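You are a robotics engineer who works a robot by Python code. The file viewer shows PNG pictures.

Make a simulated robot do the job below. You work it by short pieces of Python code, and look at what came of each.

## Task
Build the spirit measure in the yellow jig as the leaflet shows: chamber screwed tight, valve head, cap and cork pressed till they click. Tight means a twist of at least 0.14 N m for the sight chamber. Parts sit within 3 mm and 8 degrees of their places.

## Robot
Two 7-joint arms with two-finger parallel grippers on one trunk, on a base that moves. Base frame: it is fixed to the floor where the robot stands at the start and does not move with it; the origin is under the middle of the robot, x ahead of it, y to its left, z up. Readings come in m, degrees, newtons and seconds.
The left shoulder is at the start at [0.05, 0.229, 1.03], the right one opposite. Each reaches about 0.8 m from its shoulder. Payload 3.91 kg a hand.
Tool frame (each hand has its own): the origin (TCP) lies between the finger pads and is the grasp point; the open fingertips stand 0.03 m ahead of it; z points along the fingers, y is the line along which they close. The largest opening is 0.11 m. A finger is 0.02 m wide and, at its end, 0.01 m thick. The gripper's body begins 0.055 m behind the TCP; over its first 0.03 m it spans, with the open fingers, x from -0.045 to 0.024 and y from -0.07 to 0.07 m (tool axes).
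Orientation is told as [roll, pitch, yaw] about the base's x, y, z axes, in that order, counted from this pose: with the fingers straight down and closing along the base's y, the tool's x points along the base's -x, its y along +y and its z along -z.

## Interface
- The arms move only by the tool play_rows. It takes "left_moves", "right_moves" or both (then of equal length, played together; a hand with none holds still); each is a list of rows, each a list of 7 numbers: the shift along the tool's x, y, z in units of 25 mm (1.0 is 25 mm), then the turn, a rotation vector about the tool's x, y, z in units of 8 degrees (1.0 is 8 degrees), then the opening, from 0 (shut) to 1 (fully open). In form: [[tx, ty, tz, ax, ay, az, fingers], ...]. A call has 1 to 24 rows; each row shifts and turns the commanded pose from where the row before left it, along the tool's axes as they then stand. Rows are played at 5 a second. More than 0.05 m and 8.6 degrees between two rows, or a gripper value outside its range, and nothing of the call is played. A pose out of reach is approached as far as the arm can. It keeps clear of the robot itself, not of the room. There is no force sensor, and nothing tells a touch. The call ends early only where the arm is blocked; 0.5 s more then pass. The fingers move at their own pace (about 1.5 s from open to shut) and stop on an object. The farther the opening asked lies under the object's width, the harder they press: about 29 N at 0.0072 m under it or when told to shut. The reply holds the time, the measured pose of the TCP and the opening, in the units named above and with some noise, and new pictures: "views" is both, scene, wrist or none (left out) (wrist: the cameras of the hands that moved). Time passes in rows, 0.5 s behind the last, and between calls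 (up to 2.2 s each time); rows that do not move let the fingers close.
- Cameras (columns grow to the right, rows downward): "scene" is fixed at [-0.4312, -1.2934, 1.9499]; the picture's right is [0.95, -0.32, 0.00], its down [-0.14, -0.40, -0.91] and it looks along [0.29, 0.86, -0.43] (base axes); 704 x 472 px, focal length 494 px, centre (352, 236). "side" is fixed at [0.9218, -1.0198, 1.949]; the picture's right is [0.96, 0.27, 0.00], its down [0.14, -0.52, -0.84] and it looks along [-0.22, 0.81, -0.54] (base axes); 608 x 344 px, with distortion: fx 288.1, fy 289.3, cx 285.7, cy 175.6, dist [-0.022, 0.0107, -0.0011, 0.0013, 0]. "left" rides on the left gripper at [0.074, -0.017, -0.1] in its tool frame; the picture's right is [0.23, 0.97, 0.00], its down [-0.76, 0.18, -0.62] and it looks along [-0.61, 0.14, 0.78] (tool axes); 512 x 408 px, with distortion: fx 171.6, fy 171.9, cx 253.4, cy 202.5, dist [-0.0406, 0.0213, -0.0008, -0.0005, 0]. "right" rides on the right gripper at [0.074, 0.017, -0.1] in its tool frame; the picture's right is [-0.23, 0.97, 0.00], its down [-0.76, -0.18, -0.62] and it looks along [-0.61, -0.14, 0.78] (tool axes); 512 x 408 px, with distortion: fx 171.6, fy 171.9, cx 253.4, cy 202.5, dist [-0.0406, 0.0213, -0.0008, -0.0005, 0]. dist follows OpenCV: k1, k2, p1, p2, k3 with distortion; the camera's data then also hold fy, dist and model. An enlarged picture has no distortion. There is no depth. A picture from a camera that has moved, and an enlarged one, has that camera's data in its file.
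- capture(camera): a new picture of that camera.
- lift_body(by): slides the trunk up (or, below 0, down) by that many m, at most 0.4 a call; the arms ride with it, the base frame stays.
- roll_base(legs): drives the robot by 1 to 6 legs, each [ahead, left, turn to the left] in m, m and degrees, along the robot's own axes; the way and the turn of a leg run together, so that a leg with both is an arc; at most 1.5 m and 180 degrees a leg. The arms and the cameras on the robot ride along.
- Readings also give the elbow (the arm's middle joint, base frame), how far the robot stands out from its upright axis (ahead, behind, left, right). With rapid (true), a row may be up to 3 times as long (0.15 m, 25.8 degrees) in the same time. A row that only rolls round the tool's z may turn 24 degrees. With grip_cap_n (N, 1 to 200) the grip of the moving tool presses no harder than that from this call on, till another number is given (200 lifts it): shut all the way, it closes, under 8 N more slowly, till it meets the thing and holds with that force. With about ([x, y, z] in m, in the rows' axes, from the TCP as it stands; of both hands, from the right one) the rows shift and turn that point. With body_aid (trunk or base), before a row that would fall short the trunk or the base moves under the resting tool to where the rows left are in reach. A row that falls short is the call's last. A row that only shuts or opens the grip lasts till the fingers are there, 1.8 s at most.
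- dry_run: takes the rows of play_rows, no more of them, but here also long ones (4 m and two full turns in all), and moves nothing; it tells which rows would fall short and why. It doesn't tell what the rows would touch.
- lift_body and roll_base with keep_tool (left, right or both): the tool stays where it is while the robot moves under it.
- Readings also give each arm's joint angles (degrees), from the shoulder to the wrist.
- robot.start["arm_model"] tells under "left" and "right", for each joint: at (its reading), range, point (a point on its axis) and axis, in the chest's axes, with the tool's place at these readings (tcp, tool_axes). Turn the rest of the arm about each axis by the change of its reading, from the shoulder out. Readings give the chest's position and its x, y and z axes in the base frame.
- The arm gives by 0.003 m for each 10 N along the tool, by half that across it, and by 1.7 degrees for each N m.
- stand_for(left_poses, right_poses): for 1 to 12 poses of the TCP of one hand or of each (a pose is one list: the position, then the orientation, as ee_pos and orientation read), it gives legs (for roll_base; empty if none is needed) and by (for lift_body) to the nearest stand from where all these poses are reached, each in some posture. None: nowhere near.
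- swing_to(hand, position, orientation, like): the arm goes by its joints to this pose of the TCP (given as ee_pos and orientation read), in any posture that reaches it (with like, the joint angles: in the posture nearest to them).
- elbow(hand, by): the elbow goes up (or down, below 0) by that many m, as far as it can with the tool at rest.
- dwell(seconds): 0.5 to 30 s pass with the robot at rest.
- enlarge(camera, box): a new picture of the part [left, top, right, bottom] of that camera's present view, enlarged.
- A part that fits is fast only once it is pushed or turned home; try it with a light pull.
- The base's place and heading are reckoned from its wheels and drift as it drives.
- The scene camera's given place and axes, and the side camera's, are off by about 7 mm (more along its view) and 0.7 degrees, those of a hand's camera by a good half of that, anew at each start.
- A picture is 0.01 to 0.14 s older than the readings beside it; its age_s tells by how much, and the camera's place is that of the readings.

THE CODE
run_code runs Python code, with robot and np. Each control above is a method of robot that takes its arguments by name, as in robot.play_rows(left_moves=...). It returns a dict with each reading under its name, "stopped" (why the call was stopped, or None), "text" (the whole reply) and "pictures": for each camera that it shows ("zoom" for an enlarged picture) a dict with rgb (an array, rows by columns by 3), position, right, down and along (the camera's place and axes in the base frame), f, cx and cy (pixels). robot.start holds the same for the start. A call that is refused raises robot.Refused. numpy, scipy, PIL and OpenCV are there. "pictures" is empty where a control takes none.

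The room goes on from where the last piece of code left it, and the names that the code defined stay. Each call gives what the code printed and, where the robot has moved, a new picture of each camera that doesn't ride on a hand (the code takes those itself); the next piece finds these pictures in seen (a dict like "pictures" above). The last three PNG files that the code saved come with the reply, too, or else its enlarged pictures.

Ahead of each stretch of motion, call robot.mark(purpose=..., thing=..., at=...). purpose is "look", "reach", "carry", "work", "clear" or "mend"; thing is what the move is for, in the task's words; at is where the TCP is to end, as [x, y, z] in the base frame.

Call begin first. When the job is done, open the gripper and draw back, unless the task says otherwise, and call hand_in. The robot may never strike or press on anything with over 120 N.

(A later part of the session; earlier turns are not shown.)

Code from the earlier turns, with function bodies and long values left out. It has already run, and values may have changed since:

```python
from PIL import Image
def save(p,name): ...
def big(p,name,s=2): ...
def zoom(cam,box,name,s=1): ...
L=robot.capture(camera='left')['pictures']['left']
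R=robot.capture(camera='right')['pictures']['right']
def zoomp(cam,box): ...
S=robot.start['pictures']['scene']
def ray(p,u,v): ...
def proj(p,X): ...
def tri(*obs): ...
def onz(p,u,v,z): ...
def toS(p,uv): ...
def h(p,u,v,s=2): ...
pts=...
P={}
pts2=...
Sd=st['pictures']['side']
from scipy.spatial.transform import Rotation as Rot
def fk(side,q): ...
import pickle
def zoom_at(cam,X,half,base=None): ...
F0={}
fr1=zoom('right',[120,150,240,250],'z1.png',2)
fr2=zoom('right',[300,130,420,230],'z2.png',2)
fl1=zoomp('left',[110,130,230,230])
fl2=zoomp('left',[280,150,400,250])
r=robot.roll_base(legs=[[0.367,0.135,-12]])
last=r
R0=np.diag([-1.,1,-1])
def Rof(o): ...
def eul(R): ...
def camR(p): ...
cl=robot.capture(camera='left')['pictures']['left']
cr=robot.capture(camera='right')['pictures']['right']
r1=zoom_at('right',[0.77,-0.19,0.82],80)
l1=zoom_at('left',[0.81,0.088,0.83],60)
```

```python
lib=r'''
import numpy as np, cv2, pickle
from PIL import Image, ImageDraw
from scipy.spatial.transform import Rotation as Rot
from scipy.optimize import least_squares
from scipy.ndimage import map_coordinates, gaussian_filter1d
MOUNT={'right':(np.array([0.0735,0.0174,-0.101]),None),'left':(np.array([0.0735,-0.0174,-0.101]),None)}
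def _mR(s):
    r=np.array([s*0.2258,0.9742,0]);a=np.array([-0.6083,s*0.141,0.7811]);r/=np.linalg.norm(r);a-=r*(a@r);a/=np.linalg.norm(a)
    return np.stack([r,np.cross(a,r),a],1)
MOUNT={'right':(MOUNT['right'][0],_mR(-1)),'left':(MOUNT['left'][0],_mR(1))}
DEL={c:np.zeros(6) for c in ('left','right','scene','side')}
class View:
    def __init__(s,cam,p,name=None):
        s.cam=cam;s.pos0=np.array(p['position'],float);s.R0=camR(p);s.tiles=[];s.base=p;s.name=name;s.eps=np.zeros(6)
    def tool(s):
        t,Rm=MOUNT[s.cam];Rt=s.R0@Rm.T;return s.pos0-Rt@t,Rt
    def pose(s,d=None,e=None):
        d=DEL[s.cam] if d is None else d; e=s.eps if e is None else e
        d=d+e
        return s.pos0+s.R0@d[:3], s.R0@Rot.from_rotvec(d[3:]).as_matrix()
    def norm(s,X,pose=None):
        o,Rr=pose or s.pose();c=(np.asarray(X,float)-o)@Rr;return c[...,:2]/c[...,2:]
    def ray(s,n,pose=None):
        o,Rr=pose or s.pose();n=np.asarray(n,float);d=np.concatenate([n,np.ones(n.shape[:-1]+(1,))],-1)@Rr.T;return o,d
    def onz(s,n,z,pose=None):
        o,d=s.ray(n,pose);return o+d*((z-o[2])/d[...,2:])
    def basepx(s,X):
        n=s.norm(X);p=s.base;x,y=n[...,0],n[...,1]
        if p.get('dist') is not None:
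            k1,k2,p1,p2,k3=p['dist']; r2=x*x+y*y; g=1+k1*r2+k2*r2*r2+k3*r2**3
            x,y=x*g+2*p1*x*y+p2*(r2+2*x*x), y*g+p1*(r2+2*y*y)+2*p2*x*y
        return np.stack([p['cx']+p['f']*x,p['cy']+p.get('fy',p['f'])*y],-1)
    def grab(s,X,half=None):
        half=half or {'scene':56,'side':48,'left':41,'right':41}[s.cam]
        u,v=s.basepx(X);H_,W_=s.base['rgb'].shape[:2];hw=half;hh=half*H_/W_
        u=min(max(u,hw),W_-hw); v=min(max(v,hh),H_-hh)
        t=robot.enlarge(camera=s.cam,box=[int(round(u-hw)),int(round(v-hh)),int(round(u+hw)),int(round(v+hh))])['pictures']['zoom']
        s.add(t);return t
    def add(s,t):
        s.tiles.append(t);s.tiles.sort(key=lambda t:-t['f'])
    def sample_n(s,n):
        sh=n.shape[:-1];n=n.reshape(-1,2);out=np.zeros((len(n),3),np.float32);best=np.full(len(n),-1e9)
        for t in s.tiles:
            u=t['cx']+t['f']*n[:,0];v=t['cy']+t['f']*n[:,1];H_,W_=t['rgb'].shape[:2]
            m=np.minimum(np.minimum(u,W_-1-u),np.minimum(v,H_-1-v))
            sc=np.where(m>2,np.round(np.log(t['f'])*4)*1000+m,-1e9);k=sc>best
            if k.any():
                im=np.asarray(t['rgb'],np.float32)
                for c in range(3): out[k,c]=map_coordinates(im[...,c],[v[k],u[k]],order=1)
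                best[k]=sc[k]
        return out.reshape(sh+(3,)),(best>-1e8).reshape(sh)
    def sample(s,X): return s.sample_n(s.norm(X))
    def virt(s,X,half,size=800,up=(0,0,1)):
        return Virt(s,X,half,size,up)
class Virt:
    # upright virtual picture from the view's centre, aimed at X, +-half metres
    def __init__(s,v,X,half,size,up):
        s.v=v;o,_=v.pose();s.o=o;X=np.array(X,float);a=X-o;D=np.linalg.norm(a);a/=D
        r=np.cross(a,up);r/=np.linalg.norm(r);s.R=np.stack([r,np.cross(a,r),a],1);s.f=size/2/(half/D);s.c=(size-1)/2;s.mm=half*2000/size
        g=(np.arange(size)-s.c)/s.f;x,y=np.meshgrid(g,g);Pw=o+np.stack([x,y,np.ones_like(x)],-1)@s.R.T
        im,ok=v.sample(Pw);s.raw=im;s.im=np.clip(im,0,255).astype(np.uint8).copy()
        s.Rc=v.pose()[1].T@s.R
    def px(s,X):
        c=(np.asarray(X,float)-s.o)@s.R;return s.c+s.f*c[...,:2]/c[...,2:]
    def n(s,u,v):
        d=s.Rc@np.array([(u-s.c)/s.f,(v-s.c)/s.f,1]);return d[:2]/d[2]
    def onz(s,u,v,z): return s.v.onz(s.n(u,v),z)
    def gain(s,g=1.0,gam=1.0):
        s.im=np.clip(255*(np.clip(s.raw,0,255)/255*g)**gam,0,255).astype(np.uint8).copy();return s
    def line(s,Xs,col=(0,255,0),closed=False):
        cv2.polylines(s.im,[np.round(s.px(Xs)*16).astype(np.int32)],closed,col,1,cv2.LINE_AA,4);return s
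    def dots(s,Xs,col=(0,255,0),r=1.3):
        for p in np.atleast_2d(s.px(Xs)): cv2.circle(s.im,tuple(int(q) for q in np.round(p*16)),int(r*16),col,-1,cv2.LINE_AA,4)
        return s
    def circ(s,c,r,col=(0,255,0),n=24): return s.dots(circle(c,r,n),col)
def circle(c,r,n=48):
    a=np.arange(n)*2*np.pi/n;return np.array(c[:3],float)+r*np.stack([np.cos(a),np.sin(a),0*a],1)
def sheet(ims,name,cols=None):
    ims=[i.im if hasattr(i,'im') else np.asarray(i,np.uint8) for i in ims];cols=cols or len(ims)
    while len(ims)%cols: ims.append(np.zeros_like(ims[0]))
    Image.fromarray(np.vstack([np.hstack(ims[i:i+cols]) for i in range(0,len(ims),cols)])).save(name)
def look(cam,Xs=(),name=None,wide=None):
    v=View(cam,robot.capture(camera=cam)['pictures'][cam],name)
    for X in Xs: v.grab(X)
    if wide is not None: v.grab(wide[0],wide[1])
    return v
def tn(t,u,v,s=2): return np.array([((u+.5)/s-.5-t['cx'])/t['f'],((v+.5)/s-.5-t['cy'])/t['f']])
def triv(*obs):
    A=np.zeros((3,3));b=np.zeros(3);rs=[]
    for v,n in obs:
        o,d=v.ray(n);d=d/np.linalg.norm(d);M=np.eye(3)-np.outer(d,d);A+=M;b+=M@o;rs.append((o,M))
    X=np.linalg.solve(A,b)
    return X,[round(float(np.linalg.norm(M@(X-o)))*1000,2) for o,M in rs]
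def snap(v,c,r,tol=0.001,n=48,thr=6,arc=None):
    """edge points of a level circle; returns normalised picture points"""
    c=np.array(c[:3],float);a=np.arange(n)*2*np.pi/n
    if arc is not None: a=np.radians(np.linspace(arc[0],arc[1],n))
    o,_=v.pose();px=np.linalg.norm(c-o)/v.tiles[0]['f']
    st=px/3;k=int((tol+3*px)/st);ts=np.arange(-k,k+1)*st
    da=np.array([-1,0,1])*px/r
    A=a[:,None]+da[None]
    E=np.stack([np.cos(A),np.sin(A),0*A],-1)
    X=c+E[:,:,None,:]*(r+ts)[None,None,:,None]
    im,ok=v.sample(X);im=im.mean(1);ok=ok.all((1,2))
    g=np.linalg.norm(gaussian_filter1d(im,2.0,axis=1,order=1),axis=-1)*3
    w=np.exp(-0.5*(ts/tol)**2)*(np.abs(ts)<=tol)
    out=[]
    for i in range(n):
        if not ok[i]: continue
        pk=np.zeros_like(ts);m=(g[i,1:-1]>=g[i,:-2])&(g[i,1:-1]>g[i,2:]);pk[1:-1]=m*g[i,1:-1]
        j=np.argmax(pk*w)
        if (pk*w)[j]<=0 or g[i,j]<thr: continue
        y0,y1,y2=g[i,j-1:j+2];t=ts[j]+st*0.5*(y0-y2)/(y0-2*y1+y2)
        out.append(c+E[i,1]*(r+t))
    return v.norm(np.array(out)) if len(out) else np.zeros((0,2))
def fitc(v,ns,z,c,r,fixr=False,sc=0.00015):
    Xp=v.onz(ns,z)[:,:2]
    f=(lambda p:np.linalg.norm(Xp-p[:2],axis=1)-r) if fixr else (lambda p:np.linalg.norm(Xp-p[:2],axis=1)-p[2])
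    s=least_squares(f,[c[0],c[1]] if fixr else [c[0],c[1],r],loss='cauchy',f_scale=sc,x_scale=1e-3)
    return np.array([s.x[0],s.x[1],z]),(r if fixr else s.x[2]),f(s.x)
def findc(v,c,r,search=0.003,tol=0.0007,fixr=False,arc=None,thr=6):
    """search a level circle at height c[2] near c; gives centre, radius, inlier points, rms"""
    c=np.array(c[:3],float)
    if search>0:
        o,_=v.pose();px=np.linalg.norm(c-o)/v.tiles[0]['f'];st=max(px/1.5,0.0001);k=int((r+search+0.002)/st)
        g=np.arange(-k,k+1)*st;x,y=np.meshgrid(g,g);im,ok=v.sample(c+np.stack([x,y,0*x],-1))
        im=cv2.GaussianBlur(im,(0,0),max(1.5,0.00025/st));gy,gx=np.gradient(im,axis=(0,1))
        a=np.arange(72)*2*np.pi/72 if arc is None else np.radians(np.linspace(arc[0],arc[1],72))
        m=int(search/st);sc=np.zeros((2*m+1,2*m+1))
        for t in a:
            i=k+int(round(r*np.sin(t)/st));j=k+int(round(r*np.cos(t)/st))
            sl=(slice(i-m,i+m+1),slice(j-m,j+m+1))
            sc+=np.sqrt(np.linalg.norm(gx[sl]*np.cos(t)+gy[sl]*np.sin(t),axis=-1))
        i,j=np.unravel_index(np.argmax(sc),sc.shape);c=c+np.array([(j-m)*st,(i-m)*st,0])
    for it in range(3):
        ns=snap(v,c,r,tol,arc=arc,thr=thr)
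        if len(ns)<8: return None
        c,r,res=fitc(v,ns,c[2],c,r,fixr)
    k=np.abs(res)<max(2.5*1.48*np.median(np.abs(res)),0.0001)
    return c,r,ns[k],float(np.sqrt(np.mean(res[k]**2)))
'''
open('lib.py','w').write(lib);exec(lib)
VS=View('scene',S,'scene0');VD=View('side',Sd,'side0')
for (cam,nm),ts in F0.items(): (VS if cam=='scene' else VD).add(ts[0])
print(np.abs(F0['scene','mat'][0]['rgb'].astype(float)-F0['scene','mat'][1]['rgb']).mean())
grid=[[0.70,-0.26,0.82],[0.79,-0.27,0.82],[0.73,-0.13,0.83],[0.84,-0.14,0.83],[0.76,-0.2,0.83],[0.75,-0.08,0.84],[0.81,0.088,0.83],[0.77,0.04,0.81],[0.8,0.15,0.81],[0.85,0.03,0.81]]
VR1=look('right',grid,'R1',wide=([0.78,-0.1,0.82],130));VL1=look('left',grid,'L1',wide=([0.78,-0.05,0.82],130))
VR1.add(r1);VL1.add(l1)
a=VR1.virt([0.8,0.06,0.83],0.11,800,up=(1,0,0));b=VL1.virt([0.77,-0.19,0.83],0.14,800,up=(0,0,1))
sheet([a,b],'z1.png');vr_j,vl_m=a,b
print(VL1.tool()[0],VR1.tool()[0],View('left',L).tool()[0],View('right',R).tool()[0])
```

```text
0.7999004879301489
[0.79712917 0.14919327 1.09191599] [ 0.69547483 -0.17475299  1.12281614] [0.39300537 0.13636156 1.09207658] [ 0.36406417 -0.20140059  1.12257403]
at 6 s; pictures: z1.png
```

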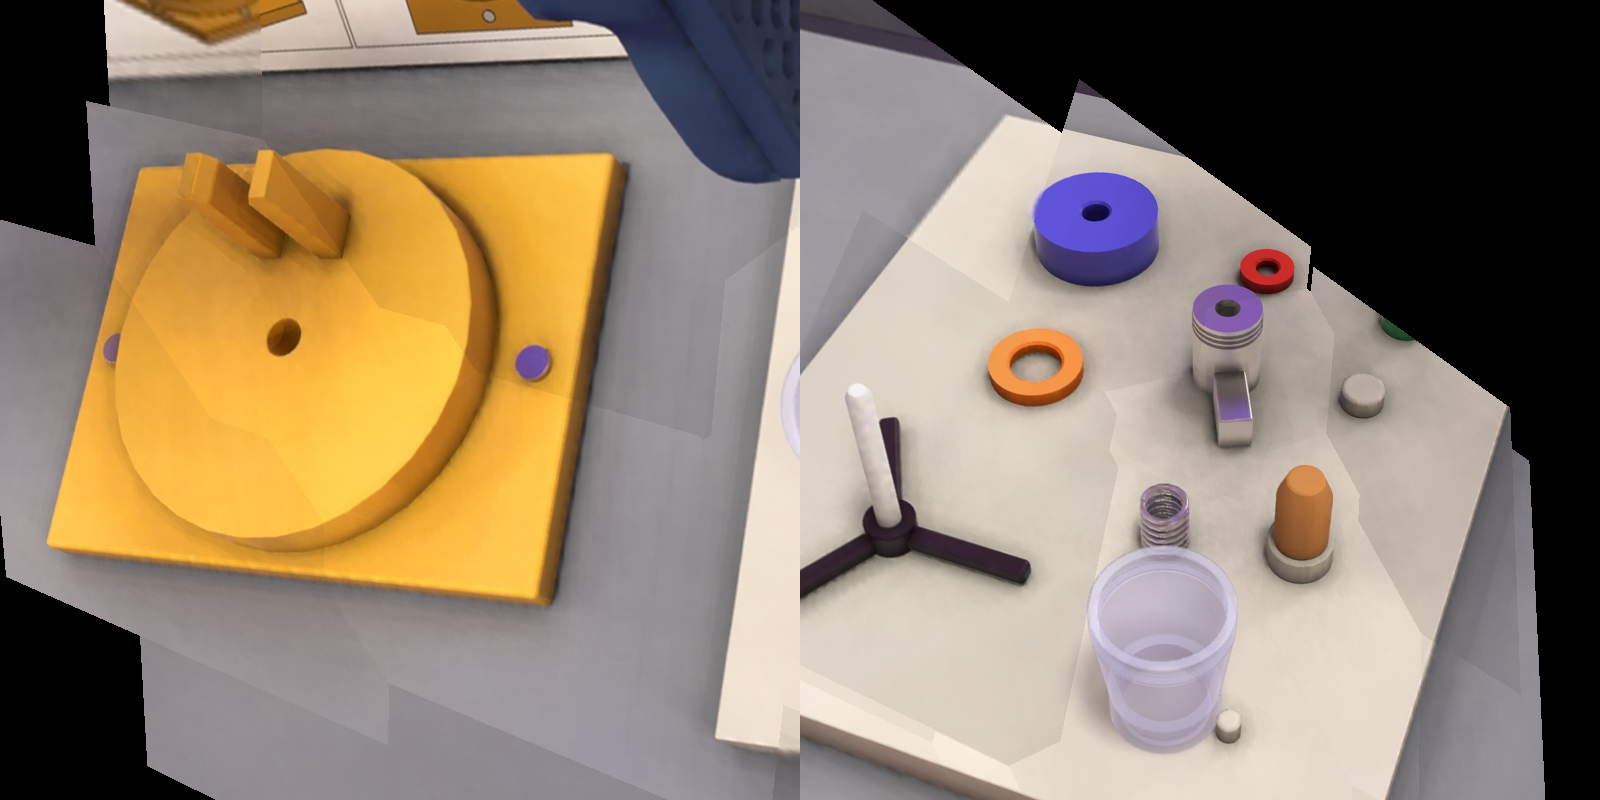

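```python
lib2=r'''
from scipy.sparse import lil_matrix
PRI={'left':[.003]*3+[np.radians(.4)]*3,'right':[.003]*3+[np.radians(.4)]*3,'scene':[.02]*3+[np.radians(1.2)]*3,'side':[.02]*3+[np.radians(1.2)]*3}
def BA(verbose=True):
    views=[]
    for o in OP+OC:
        if o[0] not in views: views.append(o[0])
    hv=[v for v in views if v.cam in('left','right')]
    fs=sorted({o[1] for o in OP+OC});idx={};x0=[];n=0
    for c in DEL: idx[c]=slice(n,n+6);x0+=list(DEL[c]);n+=6
    for v in hv: idx[v]=slice(n,n+6);x0+=list(v.eps);n+=6
    for f in fs: k=len(FT[f]);idx['f',f]=slice(n,n+k);x0+=list(FT[f]);n+=k
    x0=np.array(x0)
    def res(x,rep=None):
        out=[];ps={v:v.pose(x[idx[v.cam]],x[idx[v]] if v in idx else np.zeros(6)) for v in views}
        def rob(r): return np.sign(r)*np.sqrt(4*np.log1p(r*r/4))
        for v,f,nn,sg in OP:
            X=x[idx['f',f]][:3];D=np.linalg.norm(X-ps[v][0]);e=(v.norm(X,ps[v])-nn);out.append(rob(e*v.tiles[0]['f']/sg))
            if rep is not None: rep.append((v.name,f,'p',np.round(e*D*1000,2)))
        for v,f,ns in OC:
            c=x[idx['f',f]];Xp=v.onz(ns,c[2],ps[v]);e=np.linalg.norm(Xp[:,:2]-c[:2],axis=1)-c[3]
            px=np.linalg.norm(c[:3]-ps[v][0])/min(v.tiles[0]['f'],{'scene':2000,'side':1500}.get(v.cam,1000))
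            out.append(rob(e/px/0.5)*np.sqrt(6/max(len(e),12)))
            if rep is not None: rep.append((v.name,f,'c',np.round([np.mean(e)*1000,np.std(e)*1000],2)))
        for cam,Xt,nn,sg in OF:
            t,Rm=MOUNT[cam];d=x[idx[cam]];c=(np.array(Xt)-(t+Rm@d[:3]))@(Rm@Rot.from_rotvec(d[3:]).as_matrix())
            e=(c[:2]/c[2]-nn)*np.linalg.norm(c);out.append(e/sg)
            if rep is not None: rep.append((cam,tuple(Xt),'f',np.round(e*1000,2)))
        for c in DEL: out.append(x[idx[c]]/PRI[c])
        for v in hv: out.append(x[idx[v]]/np.array([.0008]*3+[np.radians(.12)]*3))
        for fn in EXTRA: out.append(np.atleast_1d(fn(lambda f:x[idx['f',f]])))
        for f in fs: out.append((x[idx['f',f]]-FT[f])/0.05)
        return np.concatenate(out)
    s=least_squares(res,x0,x_scale=1e-3,max_nfev=60)
    x=s.x
    for c in DEL: DEL[c]=x[idx[c]].copy()
    for v in hv: v.eps=x[idx[v]].copy()
    for f in fs: FT[f]=x[idx['f',f]].copy()
    cov=np.linalg.inv(s.jac.T@s.jac);sd=np.sqrt(np.diag(cov))
    rep=[];res(x,rep)
    if verbose:
        print('cost',round(s.cost,1))
        for c in DEL: print(c,(DEL[c][:3]*1000).round(2),np.degrees(DEL[c][3:]).round(2),'sd',(sd[idx[c]][:3]*1000).round(2),np.degrees(sd[idx[c]][3:]).round(2))
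        for v in hv: print(v.name,(v.eps[:3]*1000).round(2),np.degrees(v.eps[3:]).round(2))
        for f in fs: print(f,(FT[f]*1000).round(1),(sd[idx['f',f]]*1000).round(2))
    return rep
def toolpose(v):
    o,Rr=v.pose(np.zeros(6));t,Rm=MOUNT[v.cam];Rt=Rr@Rm.T;return o-Rt@t,Rt
'''
open('lib2.py','w').write(lib2);exec(lib2)
OP=[];OC=[];OF=[];FT={};EXTRA=[]
def addp(v,f,n,sg=1.5): OP.append((v,f,np.array(n),sg))
for k,o in {**pts,**pts2}.items():
    if k.startswith('Lfing') or k.startswith('post'): continue
    FT[k]=P[k].copy()
    for v,(t,u,w) in zip((VS,VD),o): addp(v,k,tn(t,u,w,1))
for k,(u,w) in dict(green=(261,314),red=(295,466),blue=(357,631),bodytop=(434,456),orange=(528,569),corktop=(611,264),chambertop=(838,290),springtop=(649,374),stemtop=(780,637),peg1=(390,290),peg2=(202,335),matcornerNR=(32,213),arm1=(734,439),arm2=(646,622),arm3=(850,584)).items(): addp(VR1,k,tn(r1,u,w))
for k,(u,w) in dict(hole=(547,484),jigNR=(216,65),jigNL=(951,268),jigFR=(215,628),screw=(257,393)).items(): addp(VL1,k,tn(l1,u,w))
for k,(u,w) in dict(hole=(284,337),screw=(533,361),jigNR=(545,598),jigNL=(50,541),jigFR=(612,155)).items(): addp(VR1,k,vr_j.n(u,w))
for k,(u,w) in dict(blue=(296,211),red=(467,267),bodytop=(427,308),orange=(236,360),corktop=(505,480),chambertop=(363,608),springtop=(365,500),stemtop=(58,389),peg1=(563,388),arm1=(225,566)).items(): addp(VL1,k,vl_m.n(u,w))
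OF=[('right',[.01,-.055,.03],tn(fr1,620,234),.0003),('right',[-.01,-.055,.03],tn(fr1,691,375),.0003),('right',[.01,.055,.03],tn(fr2,199,173),.0003),('right',[-.01,.055,.03],tn(fr2,195,349),.0003),
('left',[.01,-.055,.03],tn(fl1,342,92,1),.0003),('left',[-.01,-.055,.03],tn(fl1,340,179,1),.0003),('left',[.01,.055,.03],tn(fl2,161,119,1),.0003),('left',[-.01,.055,.03],tn(fl2,125,187,1),.0003)]
rep=BA();rep=BA()
for r_ in rep:
    if np.abs(r_[3]).max()>0.6 or r_[2]=='f': print(r_)
```

```text
cost 22.4
left [-0.29  0.03 -0.02] [-0.11 -0.22  0.24] sd [0.62 0.74 0.38] [0.28 0.2  0.12]
right [-2.79  0.97  2.56] [ 0.15 -0.04 -0.07] sd [0.67 0.71 0.37] [0.27 0.22 0.12]
scene [-10.49  10.     3.46] [ 0.59  0.36 -0.37] sd [ 8.48 10.61  8.99] [0.28 0.2  0.32]
side [-8.18  2.56  0.49] [-0.32  0.7  -0.42] sd [7.89 8.06 7.08] [0.32 0.27 0.33]
R1 [0.06 0.35 0.05] [ 0.01  0.01 -0.02]
L1 [ 0.06 -0.36 -0.09] [ 0.02 -0.02  0.04]
arm1 [ 815.2 -118.9  819.7] [1.55 1.29 2.22]
arm2 [ 877.5 -175.8  819.9] [1.86 1.52 2.44]
arm3 [896.1 -92.1 819.2] [1.91 1.42 2.51]
blue [ 822.9 -285.9  831.6] [1.69 1.73 2.36]
bodytop [ 762.3 -220.2  847.2] [1.45 1.45 2.14]
chambertop [762.7 -78.4 864.1] [1.28 1.09 1.89]
corktop [ 727.8 -140.1  852.3] [1.31 1.21 1.99]
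green [ 697.6 -256.5  827.5] [1.49 1.61 2.32]
hole [826.   94.  828.2] [1.55 1.14 2.45]
jigFR [870.4  -2.  809.7] [1.71 1.21 2.41]
jigNL [782.1 189.9 808.5] [1.57 1.39 2.96]
jigNR [745.4  25.3 806.3] [1.42 1.13 2.37]
leafBR [901.7 -23.8 803.4] [2.09 1.94 2.83]
matcornerNL [703.7 -22.8 812.4] [1.67 1.78 2.66]
matcornerNR [ 638.3 -314.5  811.9] [1.59 1.86 2.41]
orange [ 832.2 -212.   819.7] [1.67 1.53 2.31]
peg1 [ 711.4 -213.3  820.2] [1.47 1.46 2.28]
peg2 [ 696.1 -281.6  819.9] [1.54 1.72 2.35]
red [ 753.2 -277.1  818. ] [1.59 1.68 2.39]
screw [810.4  22.8 812.7] [1.52 1.14 2.34]
springtop [ 772.3 -140.2  835. ] [1.43 1.27 2.11]
stemtop [ 862.5 -129.   886.1] [1.48 1.24 1.91]
cost 21.7
left [-0.3  -0.03 -0.03] [-0.14 -0.21  0.23] sd [0.62 0.74 0.38] [0.28 0.2  0.12]
right [-2.82  0.91  2.56] [ 0.13 -0.03 -0.07] sd [0.67 0.71 0.37] [0.27 0.22 0.12]
scene [-10.8   10.51   3.13] [ 0.59  0.36 -0.39] sd [ 8.48 10.61  8.99] [0.27 0.2  0.32]
side [-8.3   2.46  0.2 ] [-0.33  0.71 -0.44] sd [7.9  8.06 7.08] [0.32 0.27 0.33]
R1 [0.07 0.37 0.09] [ 0.    0.01 -0.02]
L1 [ 0.09 -0.33 -0.08] [ 0.02 -0.02  0.04]
arm1 [ 815.5 -118.9  819.7] [1.55 1.29 2.22]
arm2 [ 877.8 -175.8  819.9] [1.87 1.53 2.44]
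arm3 [896.4 -92.  819.2] [1.91 1.42 2.51]
blue [ 823.1 -286.   831.6] [1.69 1.73 2.36]
bodytop [ 762.5 -220.2  847.1] [1.45 1.45 2.14]
chambertop [762.9 -78.4 864.1] [1.28 1.09 1.89]
corktop [ 728.  -140.1  852.2] [1.31 1.21 1.99]
green [ 697.8 -256.5  827.4] [1.49 1.61 2.32]
hole [826.2  94.1 828.1] [1.55 1.14 2.45]
jigFR [870.6  -1.9 809.6] [1.71 1.21 2.41]
jigNL [782.3 189.9 808.5] [1.57 1.39 2.96]
jigNR [745.6  25.3 806.2] [1.42 1.13 2.37]
leafBR [901.9 -23.8 803.4] [2.09 1.94 2.83]
matcornerNL [703.9 -22.8 812.3] [1.68 1.78 2.66]
matcornerNR [ 638.5 -314.5  811.8] [1.6  1.86 2.41]
orange [ 832.5 -212.   819.7] [1.67 1.53 2.31]
peg1 [ 711.6 -213.3  820.1] [1.47 1.46 2.28]
peg2 [ 696.3 -281.7  819.8] [1.54 1.72 2.35]
red [ 753.4 -277.1  817.9] [1.59 1.68 2.39]
screw [810.6  22.8 812.7] [1.52 1.14 2.34]
springtop [ 772.6 -140.2  834.9] [1.43 1.27 2.11]
stemtop [ 862.7 -129.   886.1] [1.48 1.24 1.91]
('side0', 'springtop', 'p', array([-0.17,  0.93]))
('side0', 'arm1', 'p', array([-0.72, -0.4 ]))
('scene0', 'arm3', 'p', array([ 0.81, -0.12]))
('scene0', 'jigNR', 'p', array([0.02, 1.26]))
('side0', 'jigNR', 'p', array([-0.41,  0.8 ]))
('side0', 'leafBR', 'p', array([-0.04,  0.68]))
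('R1', 'chambertop', 'p', array([0.43, 1.01]))
('R1', 'jigNR', 'p', array([ 1.42, -0.04]))
('R1', 'jigNL', 'p', array([-0.09, -0.82]))
('right', (0.01, -0.055, 0.03), 'f', array([-0.26, -0.36]))
('right', (-0.01, -0.055, 0.03), 'f', array([0.36, 0.25]))
('right', (0.01, 0.055, 0.03), 'f', array([-0.07, -0.19]))
('right', (-0.01, 0.055, 0.03), 'f', array([-0.06,  0.27]))
('left', (0.01, -0.055, 0.03), 'f', array([-0.24, -0.09]))
('left', (-0.01, -0.055, 0.03), 'f', array([0.34, 0.14]))
('left', (0.01, 0.055, 0.03), 'f', array([ 0.21, -0.43]))
('left', (-0.01, 0.055, 0.03), 'f', array([-0.32,  0.43]))
at 6 s; pictures: none, as the robot has not moved
```

```python
EXTRA=[lambda g:(g('arm1')[2]-g('arm2')[2])/.0004,lambda g:(g('arm1')[2]-g('arm3')[2])/.0004,lambda g:(g('matcornerNL')[2]-g('matcornerNR')[2])/.0004,
 lambda g:(g('jigNL')[2]-g('jigFR')[2])/.0005,lambda g:(g('jigNR')[2]-g('jigFR')[2])/.0007,lambda g:(g('peg1')[2]-g('peg2')[2])/.0005]
BA(False)
CI={'cHole':('hole',.005),'cDisc':('hole',.06),'cBlue':('blue',.024),'cBlueI':('blue',.006),'cRed':('red',.0105),'cRedI':('red',.0045),'cOr':('orange',.018),'cOrI':('orange',.01),'cBody':('bodytop',.013),'cBodyI':('bodytop',.0045),'cPeg1':('peg1',.0075),'cPeg2':('peg2',.0128),'cCham':('chambertop',.02),'cGreen':('green',.009),'cCork':('corktop',.0057),'cScrew':('screw',.005)}
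ims=[]
for k,(f,r_) in CI.items():
    v=VL1 if k in('cHole','cDisc','cScrew') else VR1
    q=findc(v,FT[f],r_,search=0,tol=0.0012 if k!='cDisc' else 0.003)
    print(k,None if q is None else ((q[0]*1000).round(1),round(q[1]*1000,2),len(q[2]),round(q[3]*1000,2)))
    if q is not None:
        FT[k]=np.r_[q[0],q[1]];ims.append(v.virt(q[0],max(q[1]*1.5,0.016),400,up=(1,0,0)).circ(q[0],q[1]))
sheet(ims,'z1.png',4)
```

```text
cHole (array([825.8,  94.1, 828. ]), np.float64(5.8), 46, 0.04)
cDisc (array([825.8,  94.1, 828. ]), np.float64(59.51), 45, 0.11)
cBlue (array([ 823.7, -286.6,  831.3]), np.float64(25.03), 47, 0.04)
cBlueI (array([ 822.9, -286.3,  831.3]), np.float64(5.7), 43, 0.09)
cRed (array([ 753.1, -277.6,  817.9]), np.float64(10.82), 43, 0.03)
cRedI (array([ 752.8, -277.4,  817.9]), np.float64(4.61), 40, 0.06)
cOr (array([ 832.5, -211.8,  819.4]), np.float64(17.55), 43, 0.04)
cOrI (array([ 832.1, -211.7,  819.4]), np.float64(9.63), 47, 0.05)
cBody (array([ 762.3, -220.5,  847.1]), np.float64(12.47), 43, 0.06)
cBodyI (array([ 762.2, -220.4,  847.1]), np.float64(4.61), 37, 0.04)
cPeg1 (array([ 710.7, -213.1,  820.2]), np.float64(7.67), 48, 0.11)
cPeg2 (array([ 695.5, -281.6,  820.1]), np.float64(13.18), 41, 0.09)
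cCham (array([761.8, -78.7, 864.1]), np.float64(19.57), 40, 0.35)
cGreen (array([ 697.2, -257.1,  827.6]), np.float64(8.93), 43, 0.09)
cCork (array([ 727.6, -139.7,  852.3]), np.float64(6.16), 36, 0.05)
cScrew (array([810.1,  22.9, 812.6]), np.float64(4.89), 41, 0.06)
at 6 s; pictures: z1.png
```

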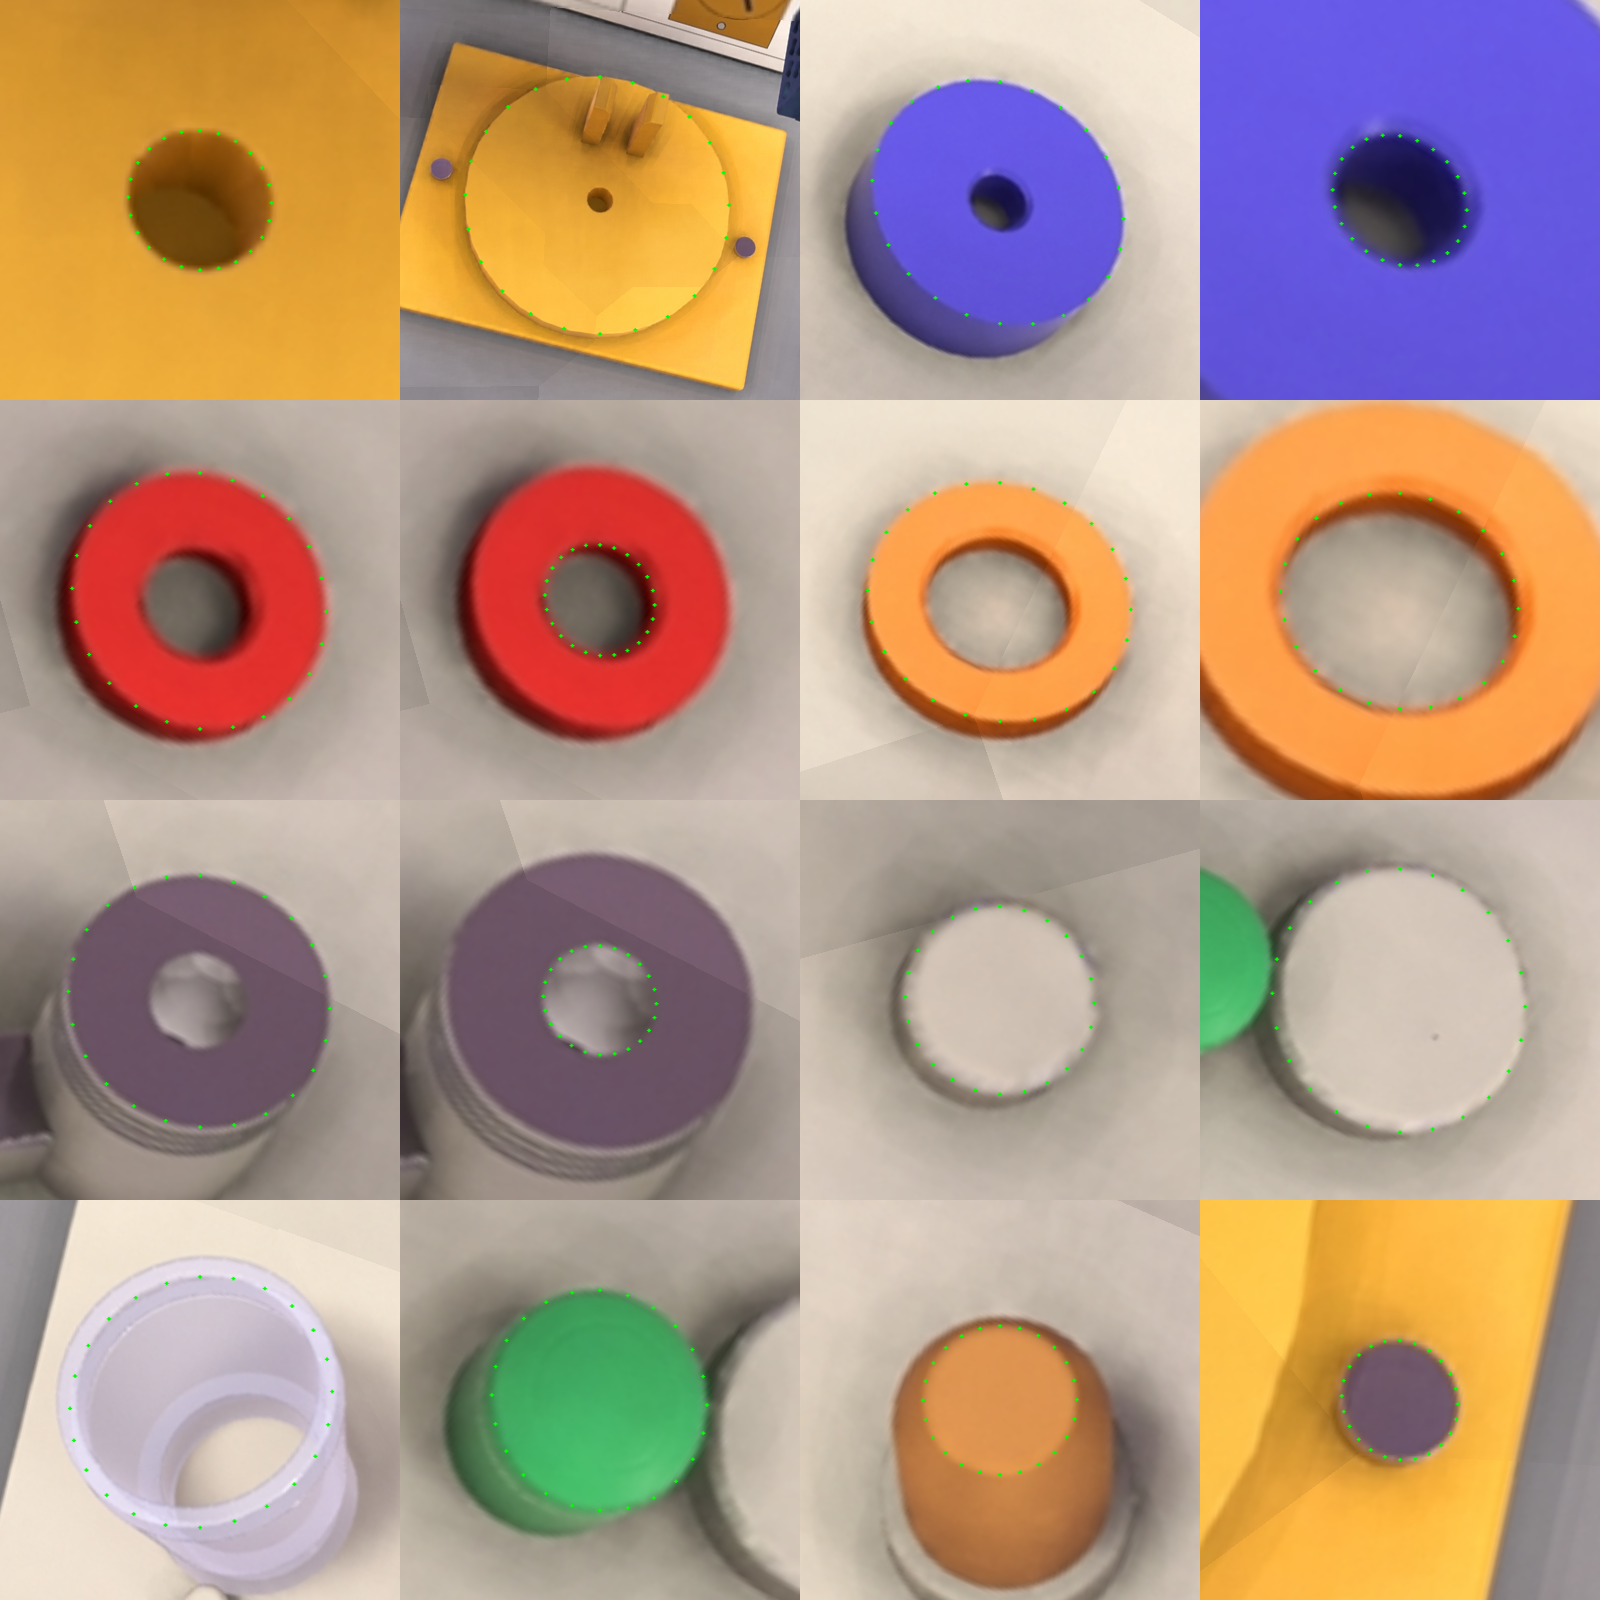

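```python
FT['cCham'][3]=0.0212;FT['cCham'][:2]=FT['chambertop'][:2]
GOOD=['cHole','cDisc','cBlue','cRed','cOr','cBody','cBodyI','cCham','cCork','cScrew']
def addc(v,keys,search=0.0015,tol=0.0008,maxrms=0.00025,minn=24,show=True):
    for k in keys:
        c=FT[k];_,ok=v.sample(circle(c,c[3],12))
        if ok.sum()<8: continue
        q=findc(v,c,c[3],search=search,tol=tol,fixr=True)
        if q is None: 
            if show: print(v.name,k,'none')
            continue
        good=q[3]<maxrms and len(q[2])>=minn
        if show: print(v.name,k,((q[0]-c[:3])[:2]*1000).round(2),len(q[2]),round(q[3]*1000,2),good)
        if good:
            OC[:]=[o for o in OC if not(o[0] is v and o[1]==k)];OC.append((v,k,q[2]))
for v in (VR1,VL1,VS,VD): addc(v,GOOD,tol=0.0008 if v.cam in('left','right') else 0.0012)
OP[:]=[(v,f,n,3.0) for v,f,n,s in OP]
rep=BA()
```

```text
R1 cHole [-0.27  0.44] 48 0.06 True
R1 cDisc [-0.51  0.31] 44 0.26 False
R1 cBlue [ 0. -0.] 47 0.04 True
R1 cRed [0. 0.] 45 0.03 True
R1 cOr [-0. -0.] 43 0.04 True
R1 cBody [0. 0.] 43 0.06 True
R1 cBodyI [ 0. -0.] 37 0.04 True
R1 cCham [1.27 0.23] 38 0.05 True
R1 cCork [-0.02 -0.01] 45 0.04 True
R1 cScrew [-0.04  0.67] 40 0.15 True
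L1 cHole [0. 0.] 46 0.04 True
L1 cDisc [-0.  0.] 45 0.11 True
L1 cBlue [-0.92  0.74] 43 0.16 True
L1 cRed [-0.6   0.45] 47 0.06 True
L1 cOr [-0.68  0.33] 48 0.12 True
L1 cBody [-0.56  0.23] 45 0.06 True
L1 cBodyI [-0.48  0.16] 48 0.11 True
L1 cCham [ 0.84 -0.88] 47 0.3 False
L1 cCork [-0.22 -0.45] 44 0.1 True
L1 cScrew [ 0. -0.] 42 0.06 True
scene0 cHole [-0.43 -0.67] 46 0.11 True
scene0 cDisc [-1.08 -1.19] 35 0.27 False
scene0 cBlue [-0.57  0.9 ] 47 0.13 True
scene0 cRed [-0.09  0.78] 45 0.1 True
scene0 cOr [-0.29  0.47] 44 0.09 True
scene0 cBody [-0.42  0.28] 43 0.09 True
scene0 cBodyI [-0.38  0.29] 48 0.2 True
scene0 cCham [1.16 0.45] 48 0.26 False
scene0 cCork [0.35 0.18] 46 0.24 True
scene0 cScrew [0.29 0.23] 40 0.11 True
side0 cHole [-0.35 -0.48] 48 0.18 True
side0 cDisc [-0.46 -0.95] 45 0.19 True
side0 cBlue [-1.33  0.72] 48 0.15 True
side0 cRed [-0.84  0.58] 45 0.13 True
side0 cOr [-1.02  0.4 ] 47 0.12 True
side0 cBody [-1.02  0.63] 43 0.23 True
side0 cBodyI [-1.04  0.4 ] 48 0.15 True
side0 cCham [-0.77  0.82] 34 0.29 False
side0 cCork [-0.99  0.27] 43 0.14 True
side0 cScrew [-0.37 -0.14] 36 0.09 True
cost 25.4
left [-0.06  0.24 -0.08] [-0.04 -0.29  0.2 ] sd [0.49 0.55 0.37] [0.2  0.16 0.11]
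right [-2.52  1.15  2.68] [ 0.24 -0.14 -0.05] sd [0.52 0.54 0.36] [0.2  0.17 0.11]
scene [-8.96 -6.96 -0.67] [0.3  0.33 0.09] sd [6.42 6.52 7.6 ] [0.15 0.16 0.19]
side [ 1.43  6.36 -1.82] [-0.11  0.46  0.07] sd [5.04 5.2  5.84] [0.19 0.17 0.22]
R1 [0.09 0.3  0.39] [ 0.02 -0.01  0.02]
L1 [ 0.13 -0.29 -0.37] [ 0.03 -0.02  0.01]
arm1 [ 814.8 -119.2  820. ] [1.37 1.18 1.96]
arm2 [ 877.  -176.2  820. ] [1.81 1.5  1.99]
arm3 [895.3 -92.9 820. ] [1.86 1.42 1.99]
blue [ 822.3 -286.3  832.3] [1.47 1.61 1.98]
bodytop [ 761.8 -220.2  848.2] [1.24 1.37 1.85]
cBlue [ 822.8 -286.4  832.5   24.9] [1.35 1.43 1.79 0.12]
cBody [ 761.7 -220.4  848.4   12.4] [1.14 1.16 1.65 0.08]
cBodyI [ 761.7 -220.3  848.4    4.5] [1.14 1.16 1.65 0.06]
cCham [763.7 -78.6 864.5  21.2] [17.34  8.72 46.02  2.73]
cCork [ 727.3 -139.9  854.     6.2] [1.02 0.93 1.57 0.06]
cDisc [825.9  93.6 828.1  59.6] [1.2  0.91 1.77 0.28]
cHole [825.9  93.6 828.3   5.8] [1.19 0.9  1.76 0.06]
cOr [ 831.9 -212.   820.5   17.5] [1.32 1.21 1.79 0.1 ]
cRed [ 752.6 -277.3  819.3   10.8] [1.24 1.37 1.8  0.08]
cScrew [810.   22.5 813.5   4.9] [1.17 0.84 1.76 0.07]
chambertop [762.3 -78.6 864.9] [1.13 1.02 1.8 ]
corktop [ 727.4 -140.1  853.5] [1.12 1.13 1.8 ]
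green [ 697.  -256.1  828.7] [1.41 1.53 2.27]
hole [825.8  93.5 828.2] [1.41 1.16 2.23]
jigFR [870.4  -2.4 808.6] [1.58 1.13 2.02]
jigNL [782.  189.3 808.6] [1.36 1.4  2.05]
jigNR [744.9  24.8 808.3] [1.2  1.08 2.03]
leafBR [901.4 -24.  803.1] [2.52 2.91 3.38]
matcornerNL [703.5 -22.  813.3] [1.93 2.22 2.16]
matcornerNR [ 637.7 -313.8  813.3] [1.44 1.69 2.14]
orange [ 831.6 -212.3  820.3] [1.46 1.42 2.04]
peg1 [ 710.8 -213.2  821.4] [1.23 1.33 1.9 ]
peg2 [ 695.3 -281.2  821.4] [1.43 1.6  1.93]
red [ 752.5 -277.1  819.1] [1.34 1.55 1.99]
screw [810.   22.3 813.1] [1.36 1.06 2.19]
springtop [ 771.8 -140.3  835.9] [1.24 1.18 1.92]
stemtop [ 862.2 -129.5  886.4] [1.38 1.17 1.77]
at 6 s; pictures: none, as the robot has not moved
```

```python
lib3=r'''
from scipy.spatial.transform import Slerp
def Rdown(yaw): return Rof([0,0,yaw])
def rows_from(poses,p0,Rm0):
    rows=[];p,Rc=np.array(p0),Rm0
    for q,Rn,g in poses:
        t=Rc.T@(q-p)/0.025;a=np.degrees(Rot.from_matrix(Rc.T@Rn).as_rotvec())/8
        rows.append([float(x) for x in np.r_[t,a,np.clip(g/0.11,0,1)]]);p,Rc=q,Rn
    return rows
def plan(side,wps,v=0.035,w=7.5,n=None,rnd=0.02,ramp=2.0):
    """wps: (pos, R or None, opening or None); one flowing path with rounded corners"""
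    p,Rc,g=CMD[side];Ps=[np.array(p)];Rs=[Rc];Gs=[g]
    for q,Rn,gg in wps: Ps.append(np.array(q,float));Rs.append(Rs[-1] if Rn is None else Rn);Gs.append(Gs[-1] if gg is None else gg)
    Ls=[max(np.linalg.norm(Ps[i+1]-Ps[i])/v,np.degrees(Rot.from_matrix(Rs[i].T@Rs[i+1]).magnitude())/w,1e-3) for i in range(len(wps))]
    T=np.r_[0,np.cumsum(Ls)];N=n or int(np.ceil(T[-1]+ramp))
    k=np.arange(N)+0.5;sp=np.minimum(1,np.minimum(k,N-k)/max(ramp,1e-6));s=np.cumsum(sp)/sp.sum()*T[-1];s[-1]=T[-1]
    Pa=np.array(Ps);sl=Slerp(T,Rot.from_matrix(np.array(Rs)))
    out=[]
    for t in s:
        hw=min(rnd/v,t,T[-1]-t);tt=t+np.linspace(-hw,hw,9)
        q=np.stack([np.interp(tt,T,Pa[:,j]) for j in range(3)],1).mean(0)
        out.append((q,sl([min(t,T[-1])]).as_matrix()[0],float(np.interp(t,T,Gs))))
    return out
LOG=[]
def play(right=None,left=None,**kw):
    n=max(len(right or []),len(left or []));r=None
    nch=int(np.ceil(n/24));cuts=[int(round(i*n/nch)) for i in range(nch+1)]
    for i,j in zip(cuts[:-1],cuts[1:]):
        a={}
        for side,ps in (('right',right),('left',left)):
            if ps: a[side+'_moves']=rows_from(ps[i:j],*CMD[side][:2])
        r=robot.play_rows(**a,**kw)
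        for side,ps in (('right',right),('left',left)):
            if ps: CMD[side]=ps[j-1]
        LOG.append((dict(CMD),r))
        if r['stopped']: print('STOPPED',r['stopped'],r['text']);break
    for side,ps in (('right',right),('left',left)):
        if ps:
            e=(np.array(r[side+'_ee_pos'])-CMD[side][0])*1000;er=np.degrees(Rot.from_matrix(Rof(r[side+'_orientation'])@CMD[side][1].T).as_rotvec())
            print(side,'t',r['time_s'],'cmd',(CMD[side][0]*1000).round(1),eul(CMD[side][1]).round(1),'err',e.round(1),er.round(2),'w',r[side+'_width'],'q',r[side+'_joint angles'])
    return r
def hold(side,g,n=1): return [(CMD[side][0],CMD[side][1],g)]*n
def dry(side,ps):
    print(robot.dry_run(**{side+'_moves':rows_from(ps,*CMD[side][:2])})['text'])
'''
open('lib3.py','w').write(lib3);exec(lib3)
CMD={'right':(np.array([0.6962,-0.1760,1.1225]),Rdown(-12.0),0.11),'left':(np.array([0.7972,0.1492,1.092]),Rdown(-12.0),0.11)}
H=FT['cHole'][:3].copy()
JA=np.degrees(np.arctan2(*(FT['jigFR']-FT['jigNR'])[1::-1]));JB=np.degrees(np.arctan2(*(FT['jigNL']-FT['jigNR'])[1::-1]))-90
c3=(FT['arm1']+FT['arm2']+FT['arm3'])/3
print(JA,JB,c3,[np.degrees(np.arctan2(*(FT[k]-c3)[1::-1])) for k in('arm1','arm2','arm3')])
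camp=H+np.array([0.28*np.cos(np.radians(102)),0.28*np.sin(np.radians(102)),0]);camp[2]=0.955
az=np.radians(-88);pt=np.radians(20)
zt=np.array([np.cos(az)*np.cos(pt),np.sin(az)*np.cos(pt),-np.sin(pt)]);xt=np.array([np.sin(az),-np.cos(az),0]);RL=np.stack([xt,np.cross(zt,xt),zt],1)
pL=camp-RL@MOUNT['left'][0];print(pL,eul(RL),RL)
pl=plan('left',[(pL,RL,None)]);print(len(pl));dry('left',pl)
pr=plan('right',[([0.8622,-0.1295,0.975],Rdown(-12.3),0.035),([0.8622,-0.1295,0.935],None,None)],n=len(pl));dry('right',pr)
```

```text
-12.219524149865116 -12.715004195251367 [ 0.86233789 -0.12944174  0.81999136] [np.float64(167.89828914214598), np.float64(-72.6399003381806), np.float64(48.00297218955472)]
[0.84423258 0.28115685 0.90410531] [-70.   0.   2.] [[-0.99939083 -0.01193633  0.0327948 ]
 [-0.0348995   0.34181179 -0.93912019]
 [ 0.         -0.93969262 -0.34202014]]
12
every row is in reach
every row is in reach
at 6 s; pictures: scene, side
```

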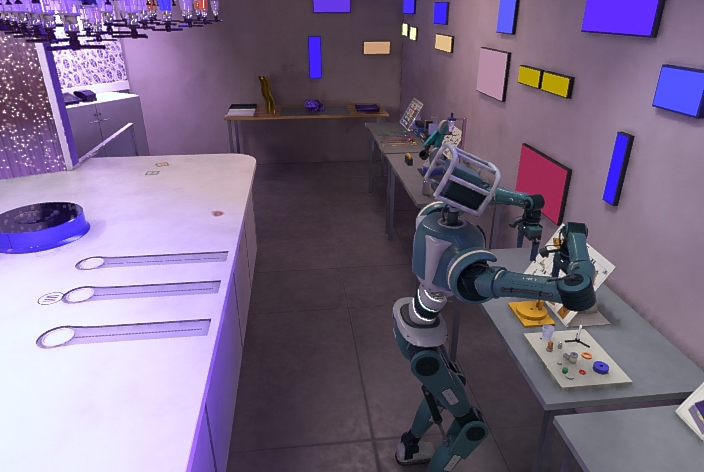

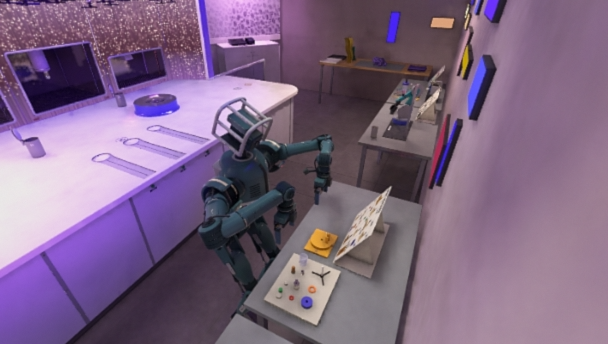

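```python
robot.mark(purpose='reach',thing='plunger',at=[0.8622,-0.1295,0.88])
r=play(right=pr,left=pl,grip_cap_n=15);print(r['text'])
MATK=['cBlue','cRed','cOr','cBody','cBodyI','cCham','cCork']
VR2=look('right',[FT[k][:3] for k in MATK+['cHole','stemtop','arm1','arm2','arm3','springtop']]+[[0.862,-0.13,0.83]],'R2',wide=([0.8,-0.13,0.82],160))
VL2=look('left',[H,H+[0,0,0.05],H+[0.04,0,0.0],H+[-0.04,0,0.0],H+[0,0.05,0],FT['cCham'][:3],FT['stemtop']],'L2',wide=(H+[0,0,0.05],100))
Image.fromarray(np.hstack([VL2.base['rgb'],VR2.base['rgb']]).astype(np.uint8)).resize((1536,612),Image.LANCZOS).save('z1.png')
a=VL2.virt(H+[0,0,0.05],0.11);b=VR2.virt([0.862,-0.13,0.86],0.06)
sheet([a,b],'z2.png')
```

```text
right t 10.4 cmd [ 862.2 -129.5  935. ] [  0.    0.  -12.3] err [ 0.8 -0.5  0.6] [-0.06  0.22  0.  ] w 0.0348 q [91.5, 27.4, -102.4, 83.5, -87.2, 78.7, -124.1]
left t 10.4 cmd [844.2 281.2 904.1] [-70.   0.   2.] err [-0.2  0.5  0.6] [0.09 0.2  0.3 ] w 0.1101 q [0.9, 34.3, 10.8, 95.5, -77.2, 86.3, -166.2]
time_s: 10.4
left_ee_pos: [0.844, 0.2817, 0.9047]
left_orientation: [-69.9, 0.2, 2.3]
left_width: 0.1101
left_joint angles: [0.9, 34.3, 10.8, 95.5, -77.2, 86.3, -166.2]
left_elbow: [0.541, 0.4808, 0.9248]
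right_ee_pos: [0.863, -0.13, 0.9356]
right_orientation: [-0.1, 0.2, -12.3]
right_width: 0.0348
right_joint angles: [91.5, 27.4, -102.4, 83.5, -87.2, 78.7, -124.1]
right_elbow: [0.6346, -0.3201, 1.1858]
left joints allow a turn about the tool's z of: [0.0, -360.0]
right joints allow a turn about the tool's z of: [310.0, -40.0]
trunk travel left (down, up): [-0.4, 0.103]
robot x, y, heading: [0.3873, 0.0993, -12.2]
stands out: [0.564, 0.295, 0.498, 0.422]
chest position: [0.3836, 0.0999, 1.1793]
chest axes: [[0.9779, -0.209, 0.0], [0.209, 0.9779, -0.0001], [0.0, 0.0001, 1.0]]
at 10 s; pictures: scene, side, z1.png, z2.png
```

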